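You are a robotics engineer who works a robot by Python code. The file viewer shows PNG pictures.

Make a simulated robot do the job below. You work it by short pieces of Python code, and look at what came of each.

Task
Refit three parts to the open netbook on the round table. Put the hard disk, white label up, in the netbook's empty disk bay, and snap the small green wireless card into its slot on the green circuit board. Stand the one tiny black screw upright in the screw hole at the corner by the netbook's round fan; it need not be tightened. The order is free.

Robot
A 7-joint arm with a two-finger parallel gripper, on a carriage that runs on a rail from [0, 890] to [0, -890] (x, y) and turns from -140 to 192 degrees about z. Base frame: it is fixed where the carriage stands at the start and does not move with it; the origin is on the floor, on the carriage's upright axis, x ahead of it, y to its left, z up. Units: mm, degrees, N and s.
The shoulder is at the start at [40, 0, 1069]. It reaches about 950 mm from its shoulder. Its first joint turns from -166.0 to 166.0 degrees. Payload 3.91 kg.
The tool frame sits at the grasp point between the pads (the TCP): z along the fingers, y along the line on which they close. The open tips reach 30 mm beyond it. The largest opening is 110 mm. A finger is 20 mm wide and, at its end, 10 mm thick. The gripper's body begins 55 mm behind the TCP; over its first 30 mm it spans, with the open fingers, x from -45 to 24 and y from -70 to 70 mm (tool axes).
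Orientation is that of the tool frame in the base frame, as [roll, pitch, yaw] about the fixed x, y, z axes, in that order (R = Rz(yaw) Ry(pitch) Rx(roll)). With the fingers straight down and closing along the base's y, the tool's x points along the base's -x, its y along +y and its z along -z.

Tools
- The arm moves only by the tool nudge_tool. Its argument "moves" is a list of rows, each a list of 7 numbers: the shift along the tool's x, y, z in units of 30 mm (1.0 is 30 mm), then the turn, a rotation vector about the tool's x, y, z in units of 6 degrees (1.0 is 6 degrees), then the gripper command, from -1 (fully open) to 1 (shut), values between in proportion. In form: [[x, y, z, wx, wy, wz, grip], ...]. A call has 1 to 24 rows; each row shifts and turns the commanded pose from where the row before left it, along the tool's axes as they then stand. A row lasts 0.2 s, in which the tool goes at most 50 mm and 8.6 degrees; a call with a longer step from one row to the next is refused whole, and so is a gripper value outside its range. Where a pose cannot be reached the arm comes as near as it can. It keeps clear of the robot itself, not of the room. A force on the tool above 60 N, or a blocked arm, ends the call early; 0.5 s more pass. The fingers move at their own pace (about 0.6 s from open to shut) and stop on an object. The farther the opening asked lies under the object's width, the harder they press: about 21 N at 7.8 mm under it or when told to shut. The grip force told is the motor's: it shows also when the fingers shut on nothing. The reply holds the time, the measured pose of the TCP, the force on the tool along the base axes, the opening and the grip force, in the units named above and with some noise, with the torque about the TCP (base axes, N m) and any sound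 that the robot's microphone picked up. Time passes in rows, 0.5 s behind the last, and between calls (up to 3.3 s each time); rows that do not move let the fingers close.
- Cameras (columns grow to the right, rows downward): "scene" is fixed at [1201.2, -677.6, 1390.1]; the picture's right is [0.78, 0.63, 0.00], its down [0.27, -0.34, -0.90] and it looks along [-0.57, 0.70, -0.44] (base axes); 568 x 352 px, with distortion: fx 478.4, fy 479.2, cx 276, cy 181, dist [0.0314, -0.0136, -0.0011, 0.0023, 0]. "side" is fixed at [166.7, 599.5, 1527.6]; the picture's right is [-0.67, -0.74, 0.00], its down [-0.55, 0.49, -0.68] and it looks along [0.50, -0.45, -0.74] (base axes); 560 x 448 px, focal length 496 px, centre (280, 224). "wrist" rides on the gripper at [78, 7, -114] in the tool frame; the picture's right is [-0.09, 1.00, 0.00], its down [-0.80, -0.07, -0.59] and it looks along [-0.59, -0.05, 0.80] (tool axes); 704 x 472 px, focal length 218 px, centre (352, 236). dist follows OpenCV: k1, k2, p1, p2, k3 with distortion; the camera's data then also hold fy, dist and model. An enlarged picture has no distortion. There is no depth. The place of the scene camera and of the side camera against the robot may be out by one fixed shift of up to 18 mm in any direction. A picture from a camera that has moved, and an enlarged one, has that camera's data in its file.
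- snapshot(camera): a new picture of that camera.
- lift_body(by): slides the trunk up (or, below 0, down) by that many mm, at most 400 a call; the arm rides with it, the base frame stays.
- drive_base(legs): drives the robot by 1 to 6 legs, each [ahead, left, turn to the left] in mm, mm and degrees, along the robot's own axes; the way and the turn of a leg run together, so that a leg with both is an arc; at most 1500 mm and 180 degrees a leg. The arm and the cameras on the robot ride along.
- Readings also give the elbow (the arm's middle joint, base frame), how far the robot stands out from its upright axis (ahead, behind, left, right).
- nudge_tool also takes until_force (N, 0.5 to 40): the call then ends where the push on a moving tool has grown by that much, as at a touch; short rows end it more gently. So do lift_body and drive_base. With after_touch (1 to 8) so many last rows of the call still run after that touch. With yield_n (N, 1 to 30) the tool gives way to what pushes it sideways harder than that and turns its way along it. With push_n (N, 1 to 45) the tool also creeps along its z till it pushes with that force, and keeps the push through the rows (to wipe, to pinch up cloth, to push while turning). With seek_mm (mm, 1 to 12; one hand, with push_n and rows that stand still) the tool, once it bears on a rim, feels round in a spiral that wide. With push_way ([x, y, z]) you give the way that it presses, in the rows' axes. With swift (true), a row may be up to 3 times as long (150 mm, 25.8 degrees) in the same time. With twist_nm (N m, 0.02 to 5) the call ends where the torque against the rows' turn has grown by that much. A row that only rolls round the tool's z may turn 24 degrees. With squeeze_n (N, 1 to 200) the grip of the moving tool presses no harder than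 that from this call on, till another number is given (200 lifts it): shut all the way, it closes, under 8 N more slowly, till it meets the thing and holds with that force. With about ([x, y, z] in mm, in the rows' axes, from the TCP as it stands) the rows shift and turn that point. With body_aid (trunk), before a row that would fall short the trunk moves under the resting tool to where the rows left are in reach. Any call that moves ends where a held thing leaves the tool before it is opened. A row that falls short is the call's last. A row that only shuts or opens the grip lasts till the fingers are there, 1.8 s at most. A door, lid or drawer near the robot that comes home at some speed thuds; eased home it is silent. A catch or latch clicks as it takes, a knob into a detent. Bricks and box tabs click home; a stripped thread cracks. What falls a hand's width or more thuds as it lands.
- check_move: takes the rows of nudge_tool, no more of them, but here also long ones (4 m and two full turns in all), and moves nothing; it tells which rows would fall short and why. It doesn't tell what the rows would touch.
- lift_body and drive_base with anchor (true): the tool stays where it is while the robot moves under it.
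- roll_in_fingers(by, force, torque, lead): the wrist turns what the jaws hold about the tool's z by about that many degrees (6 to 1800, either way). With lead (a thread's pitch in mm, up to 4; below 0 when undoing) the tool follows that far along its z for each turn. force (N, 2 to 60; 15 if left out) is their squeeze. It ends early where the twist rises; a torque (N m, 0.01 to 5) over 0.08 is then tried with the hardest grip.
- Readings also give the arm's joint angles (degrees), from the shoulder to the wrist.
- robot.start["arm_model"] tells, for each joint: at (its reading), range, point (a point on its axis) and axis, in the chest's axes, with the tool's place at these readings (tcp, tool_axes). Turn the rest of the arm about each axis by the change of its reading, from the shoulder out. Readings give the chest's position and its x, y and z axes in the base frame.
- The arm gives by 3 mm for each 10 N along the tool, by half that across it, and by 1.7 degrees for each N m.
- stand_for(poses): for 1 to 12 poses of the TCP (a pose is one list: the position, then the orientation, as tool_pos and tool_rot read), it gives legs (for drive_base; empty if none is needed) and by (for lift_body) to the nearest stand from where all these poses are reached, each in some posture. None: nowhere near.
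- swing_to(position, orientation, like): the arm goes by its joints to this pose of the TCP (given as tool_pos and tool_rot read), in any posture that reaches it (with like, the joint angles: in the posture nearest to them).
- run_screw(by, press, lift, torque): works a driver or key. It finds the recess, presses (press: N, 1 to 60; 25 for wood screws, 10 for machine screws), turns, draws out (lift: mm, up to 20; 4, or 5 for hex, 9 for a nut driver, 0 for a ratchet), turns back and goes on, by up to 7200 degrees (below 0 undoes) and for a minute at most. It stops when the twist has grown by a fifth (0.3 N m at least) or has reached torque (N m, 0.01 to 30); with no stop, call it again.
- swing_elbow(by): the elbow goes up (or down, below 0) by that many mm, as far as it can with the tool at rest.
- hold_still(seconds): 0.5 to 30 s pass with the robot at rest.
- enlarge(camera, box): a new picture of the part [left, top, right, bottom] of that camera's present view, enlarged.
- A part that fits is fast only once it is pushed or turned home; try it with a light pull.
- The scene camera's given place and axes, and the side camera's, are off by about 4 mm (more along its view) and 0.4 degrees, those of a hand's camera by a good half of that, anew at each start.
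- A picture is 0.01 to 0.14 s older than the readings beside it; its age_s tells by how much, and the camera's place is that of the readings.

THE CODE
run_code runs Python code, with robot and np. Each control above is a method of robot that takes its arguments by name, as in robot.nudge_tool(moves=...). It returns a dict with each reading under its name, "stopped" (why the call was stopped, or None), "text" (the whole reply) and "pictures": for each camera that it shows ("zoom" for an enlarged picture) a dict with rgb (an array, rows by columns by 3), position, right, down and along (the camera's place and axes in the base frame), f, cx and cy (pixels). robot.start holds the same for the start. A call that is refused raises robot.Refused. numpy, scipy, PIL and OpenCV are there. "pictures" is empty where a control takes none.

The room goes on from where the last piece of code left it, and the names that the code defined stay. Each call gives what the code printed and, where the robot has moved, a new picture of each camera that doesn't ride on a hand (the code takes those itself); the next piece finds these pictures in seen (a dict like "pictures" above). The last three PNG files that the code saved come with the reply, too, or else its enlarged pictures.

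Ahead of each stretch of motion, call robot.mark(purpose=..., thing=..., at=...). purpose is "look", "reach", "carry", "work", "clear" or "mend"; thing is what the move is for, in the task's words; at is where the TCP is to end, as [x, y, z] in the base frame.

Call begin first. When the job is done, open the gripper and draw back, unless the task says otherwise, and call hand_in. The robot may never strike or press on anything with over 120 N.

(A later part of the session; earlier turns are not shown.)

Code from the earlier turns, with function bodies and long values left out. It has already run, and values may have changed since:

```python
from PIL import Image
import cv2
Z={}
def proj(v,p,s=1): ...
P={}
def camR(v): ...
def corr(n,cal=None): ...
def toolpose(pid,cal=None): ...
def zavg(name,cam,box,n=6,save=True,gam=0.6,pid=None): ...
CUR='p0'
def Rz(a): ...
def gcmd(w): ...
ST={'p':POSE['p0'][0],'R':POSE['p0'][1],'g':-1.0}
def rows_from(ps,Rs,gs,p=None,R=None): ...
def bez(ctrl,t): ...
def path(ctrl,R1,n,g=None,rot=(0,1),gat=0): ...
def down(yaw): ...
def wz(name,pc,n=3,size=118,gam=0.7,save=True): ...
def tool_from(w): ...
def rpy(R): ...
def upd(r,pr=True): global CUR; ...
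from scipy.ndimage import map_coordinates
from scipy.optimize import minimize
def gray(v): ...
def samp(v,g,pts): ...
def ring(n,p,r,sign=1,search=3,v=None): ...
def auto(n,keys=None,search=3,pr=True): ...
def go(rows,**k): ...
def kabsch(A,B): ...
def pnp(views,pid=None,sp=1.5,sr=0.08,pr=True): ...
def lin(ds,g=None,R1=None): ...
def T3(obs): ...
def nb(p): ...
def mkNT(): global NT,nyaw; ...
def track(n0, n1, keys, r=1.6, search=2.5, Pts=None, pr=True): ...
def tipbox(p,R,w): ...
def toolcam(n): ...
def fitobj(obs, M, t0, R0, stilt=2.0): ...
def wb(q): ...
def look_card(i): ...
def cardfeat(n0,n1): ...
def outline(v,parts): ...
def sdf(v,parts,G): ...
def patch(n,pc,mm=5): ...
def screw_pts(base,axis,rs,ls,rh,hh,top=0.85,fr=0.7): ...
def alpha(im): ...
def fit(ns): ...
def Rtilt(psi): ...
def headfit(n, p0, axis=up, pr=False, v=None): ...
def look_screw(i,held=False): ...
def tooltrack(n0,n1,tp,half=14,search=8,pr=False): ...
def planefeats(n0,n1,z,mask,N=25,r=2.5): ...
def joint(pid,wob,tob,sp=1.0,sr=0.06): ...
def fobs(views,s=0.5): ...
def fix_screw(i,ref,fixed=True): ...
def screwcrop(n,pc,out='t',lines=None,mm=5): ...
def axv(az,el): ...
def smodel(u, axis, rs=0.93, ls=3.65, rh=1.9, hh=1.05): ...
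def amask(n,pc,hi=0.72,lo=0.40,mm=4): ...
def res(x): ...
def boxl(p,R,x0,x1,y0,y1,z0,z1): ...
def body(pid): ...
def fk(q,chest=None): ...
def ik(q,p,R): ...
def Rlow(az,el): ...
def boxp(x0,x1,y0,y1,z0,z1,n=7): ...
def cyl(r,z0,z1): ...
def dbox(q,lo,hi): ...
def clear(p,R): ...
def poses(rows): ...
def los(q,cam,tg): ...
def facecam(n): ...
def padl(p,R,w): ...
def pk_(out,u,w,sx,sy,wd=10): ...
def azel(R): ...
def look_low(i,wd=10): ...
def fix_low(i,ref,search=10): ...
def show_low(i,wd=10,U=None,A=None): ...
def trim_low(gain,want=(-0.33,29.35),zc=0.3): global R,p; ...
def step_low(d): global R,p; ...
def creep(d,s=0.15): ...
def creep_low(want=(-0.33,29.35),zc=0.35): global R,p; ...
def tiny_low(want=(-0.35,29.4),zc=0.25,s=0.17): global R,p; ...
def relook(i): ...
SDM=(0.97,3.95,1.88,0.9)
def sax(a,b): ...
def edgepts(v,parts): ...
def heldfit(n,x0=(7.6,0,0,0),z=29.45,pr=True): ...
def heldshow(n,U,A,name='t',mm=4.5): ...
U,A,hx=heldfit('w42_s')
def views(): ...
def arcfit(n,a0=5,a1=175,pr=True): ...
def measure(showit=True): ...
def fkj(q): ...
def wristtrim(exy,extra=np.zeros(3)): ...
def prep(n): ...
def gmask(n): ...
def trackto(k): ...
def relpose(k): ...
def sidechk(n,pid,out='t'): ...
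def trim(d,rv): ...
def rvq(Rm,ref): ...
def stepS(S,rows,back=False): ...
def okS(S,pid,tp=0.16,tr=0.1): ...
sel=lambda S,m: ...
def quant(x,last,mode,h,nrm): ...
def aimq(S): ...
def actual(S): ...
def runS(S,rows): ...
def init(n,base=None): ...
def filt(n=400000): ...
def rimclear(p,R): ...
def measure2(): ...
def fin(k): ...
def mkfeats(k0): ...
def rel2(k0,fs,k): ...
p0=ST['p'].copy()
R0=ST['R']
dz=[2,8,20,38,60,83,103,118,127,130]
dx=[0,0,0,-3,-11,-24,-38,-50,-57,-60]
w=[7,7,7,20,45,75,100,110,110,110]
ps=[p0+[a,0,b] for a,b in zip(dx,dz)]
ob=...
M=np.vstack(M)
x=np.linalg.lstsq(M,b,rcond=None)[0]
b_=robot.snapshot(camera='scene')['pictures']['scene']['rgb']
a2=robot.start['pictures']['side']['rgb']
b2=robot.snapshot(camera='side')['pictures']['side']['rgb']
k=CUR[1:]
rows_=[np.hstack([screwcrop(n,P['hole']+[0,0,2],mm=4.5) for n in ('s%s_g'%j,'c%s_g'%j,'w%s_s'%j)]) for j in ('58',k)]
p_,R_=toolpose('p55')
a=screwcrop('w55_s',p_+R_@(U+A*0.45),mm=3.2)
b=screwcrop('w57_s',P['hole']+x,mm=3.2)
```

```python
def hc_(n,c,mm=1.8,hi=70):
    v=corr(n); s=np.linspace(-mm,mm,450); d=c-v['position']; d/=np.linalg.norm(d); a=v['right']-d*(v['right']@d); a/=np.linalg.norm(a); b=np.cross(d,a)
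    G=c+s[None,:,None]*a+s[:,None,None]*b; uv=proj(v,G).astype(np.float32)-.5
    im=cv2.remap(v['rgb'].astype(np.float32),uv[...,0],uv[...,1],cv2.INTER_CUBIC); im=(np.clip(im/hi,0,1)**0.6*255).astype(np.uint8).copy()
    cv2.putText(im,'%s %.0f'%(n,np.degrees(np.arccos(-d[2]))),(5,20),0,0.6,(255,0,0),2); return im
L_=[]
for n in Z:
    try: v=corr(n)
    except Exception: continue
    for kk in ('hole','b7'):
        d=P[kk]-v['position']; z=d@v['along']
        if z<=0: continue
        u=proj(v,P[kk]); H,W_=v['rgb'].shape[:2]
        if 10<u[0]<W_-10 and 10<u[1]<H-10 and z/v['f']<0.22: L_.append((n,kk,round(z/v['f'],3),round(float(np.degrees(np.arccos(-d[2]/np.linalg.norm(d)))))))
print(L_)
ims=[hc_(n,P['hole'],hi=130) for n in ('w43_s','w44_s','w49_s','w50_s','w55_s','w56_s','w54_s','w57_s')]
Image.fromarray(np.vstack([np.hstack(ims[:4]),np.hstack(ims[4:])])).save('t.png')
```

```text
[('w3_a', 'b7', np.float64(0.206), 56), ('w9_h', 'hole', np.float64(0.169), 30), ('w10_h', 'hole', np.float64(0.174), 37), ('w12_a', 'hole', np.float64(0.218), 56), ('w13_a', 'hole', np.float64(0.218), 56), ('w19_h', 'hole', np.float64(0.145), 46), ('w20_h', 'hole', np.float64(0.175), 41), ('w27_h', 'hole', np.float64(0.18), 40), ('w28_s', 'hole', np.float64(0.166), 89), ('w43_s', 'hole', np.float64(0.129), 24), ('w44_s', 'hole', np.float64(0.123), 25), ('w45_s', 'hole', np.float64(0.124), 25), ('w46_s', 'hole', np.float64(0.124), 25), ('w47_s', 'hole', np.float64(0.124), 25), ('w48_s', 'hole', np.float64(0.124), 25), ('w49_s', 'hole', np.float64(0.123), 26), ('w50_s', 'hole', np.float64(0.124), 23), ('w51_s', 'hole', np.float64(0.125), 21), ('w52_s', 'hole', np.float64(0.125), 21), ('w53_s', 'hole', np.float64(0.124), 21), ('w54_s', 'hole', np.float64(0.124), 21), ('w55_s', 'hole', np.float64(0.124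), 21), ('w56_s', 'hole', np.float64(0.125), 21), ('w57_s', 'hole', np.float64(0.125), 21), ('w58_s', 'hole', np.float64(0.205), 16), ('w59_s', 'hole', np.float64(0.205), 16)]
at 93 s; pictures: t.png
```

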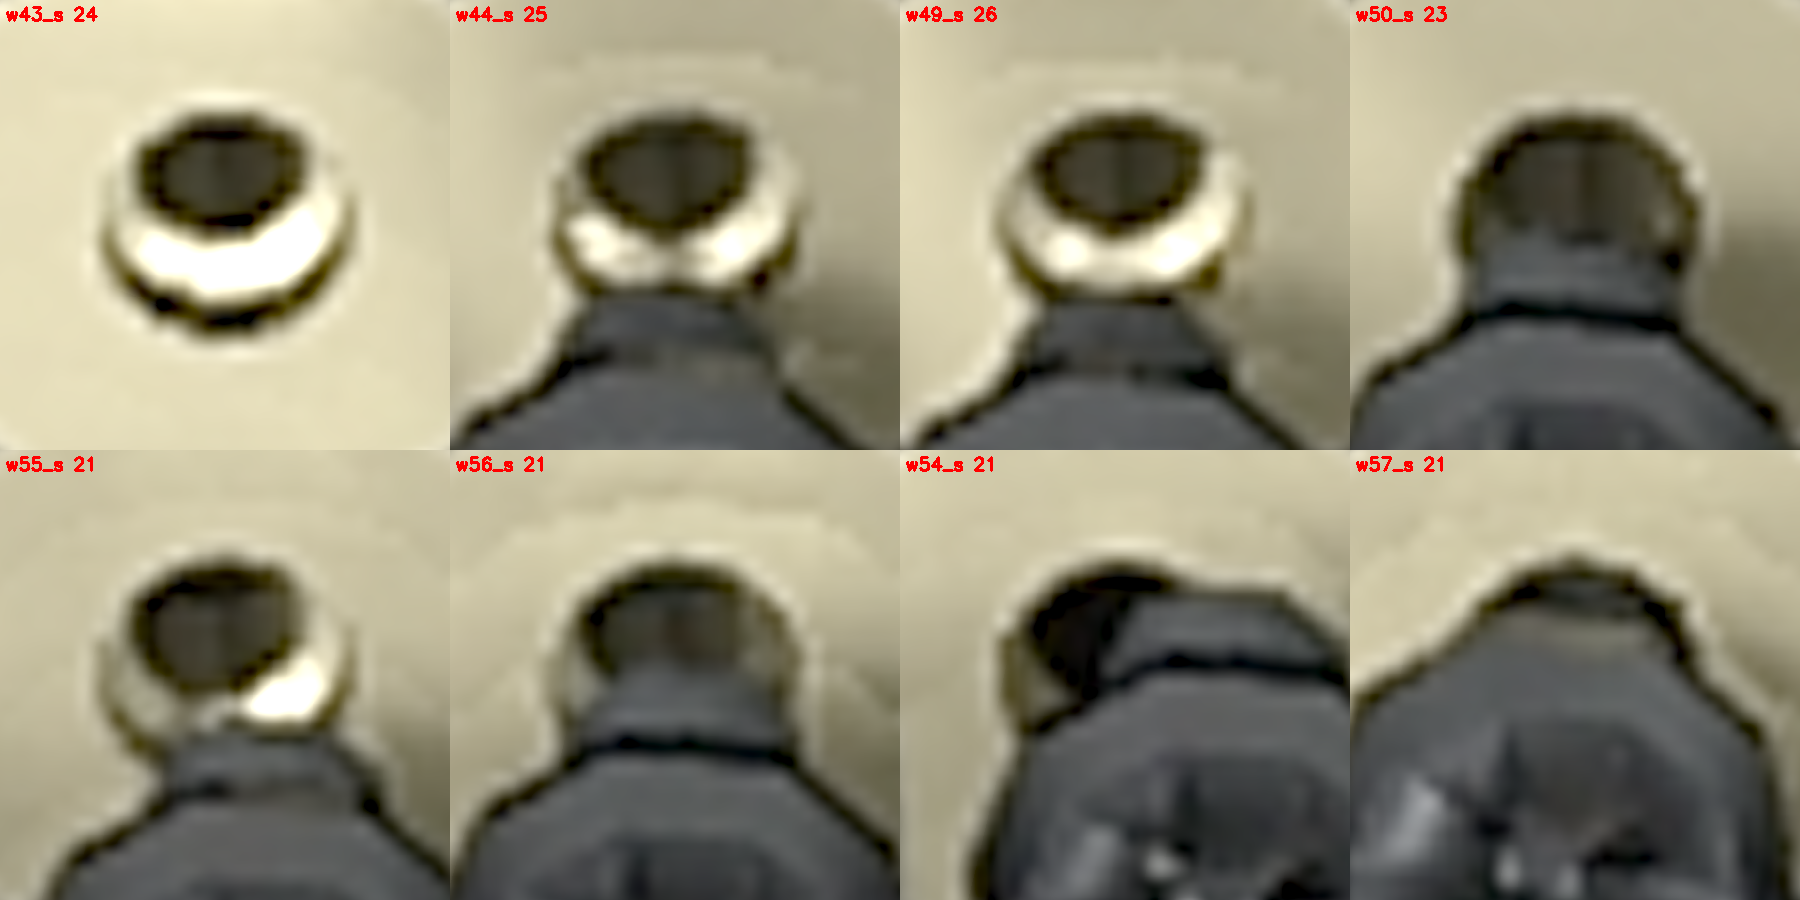

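```python
def ringoff(n,hd):
    v=corr(n); g=gray(v); th=np.radians(np.arange(0,360,4)); e=np.stack([np.cos(th),np.sin(th),0*th],1)
    S_=lambda a: map_coordinates(g,[a[:,1]-.5,a[:,0]-.5],order=1,mode='nearest')
    m=sdf(v,[smodel(P['hole']+hd,np.array([0,0,1.]),*SDM)[1]],proj(v,P['hole']+e*2.8))>0.35*v['f']/((P['hole']-v['position'])@v['along']); e=e[m]
    sc=lambda x: -(S_(proj(v,P['hole']+[x[0],x[1],0]+e*(x[2]-0.2)))-S_(proj(v,P['hole']+[x[0],x[1],0]+e*(x[2]+0.2)))).mean()
    b=min((sc([a,c,2.78]),a,c) for a in np.arange(-3,3.01,0.15) for c in np.arange(-3,3.01,0.15))
    o=minimize(sc,[b[1],b[2],2.78],method='Nelder-Mead',options=dict(initial_simplex=np.array([b[1],b[2],2.78])+np.vstack([np.zeros(3),np.eye(3)*0.1]))); return o.x
VV={}
for n in ('s59_g','c59_g','w59_s','w57_s'):
    o=ringoff(n,np.array([-0.36,-0.29,2.97])); v=corr(n); v['position']=v['position']-[o[0],o[1],0]; VV[n]=(v,gray(v),o); print(n,o)
def axis_(u): a=u-np.array([0,0,-0.5]); return a/np.linalg.norm(a)
def sc(x):
    t=0
    for n,(v,g,o) in VV.items():
        S_=lambda a: map_coordinates(g,[a[:,1]-.5,a[:,0]-.5],order=1,mode='nearest')
        h,nr,w=edgepts(v,smodel(P['hole']+x[:3],axis_(x[:3]),0.95,x[2],x[3],0.9)); d=S_(h+nr*0.8)-S_(h-nr*0.8); t-=(np.sign(d)*np.abs(d)**0.7*w).sum()
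    return t
x0=np.array([-0.36,-0.29,2.97,1.85]); o=minimize(sc,x0,method='Nelder-Mead',options=dict(initial_simplex=np.vstack([x0,x0+np.diag([.15,.15,.2,.05])]),xatol=0.005,fatol=1e-6))
print(o.x,'lean',np.degrees(np.arccos(axis_(o.x[:3])[2])))
Image.fromarray(np.hstack([cv2.resize(screwcrop(n,P['hole']+[q[0],q[1],2],mm=4.5,lines=outline(corr(n),smodel(P['hole']+o.x[:3]+[q[0],q[1],0],axis_(o.x[:3]),0.95,3.95,o.x[3],0.9))),(450,450)) for n,(v,g,q) in VV.items()])).save('t.png')
```

```text
s59_g [ 0.28 -0.06  2.82]
c59_g [ 0.25 -0.18  2.8 ]
w59_s [-0.28  0.52  2.78]
w57_s [-0.01  0.05  2.72]
[-0.43 -0.25  2.92  1.97] lean 8.198551952419507
at 93 s; pictures: t.png
```

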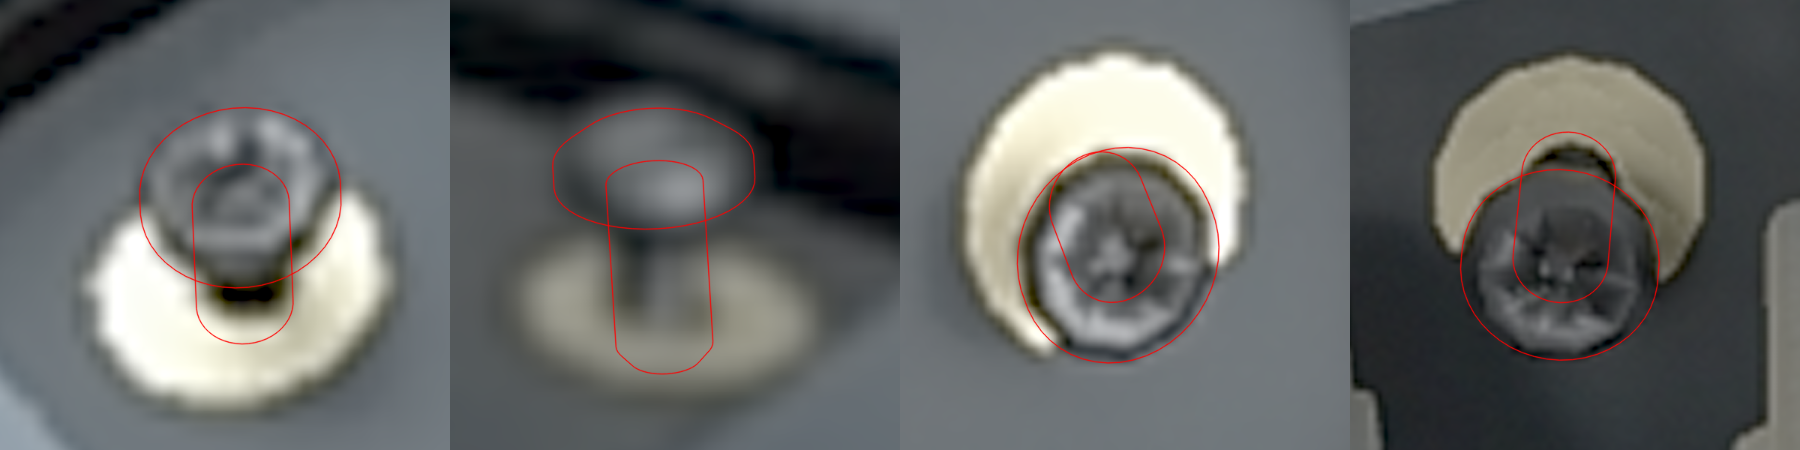

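Request:
hand_in()

```text
Handed in.
```

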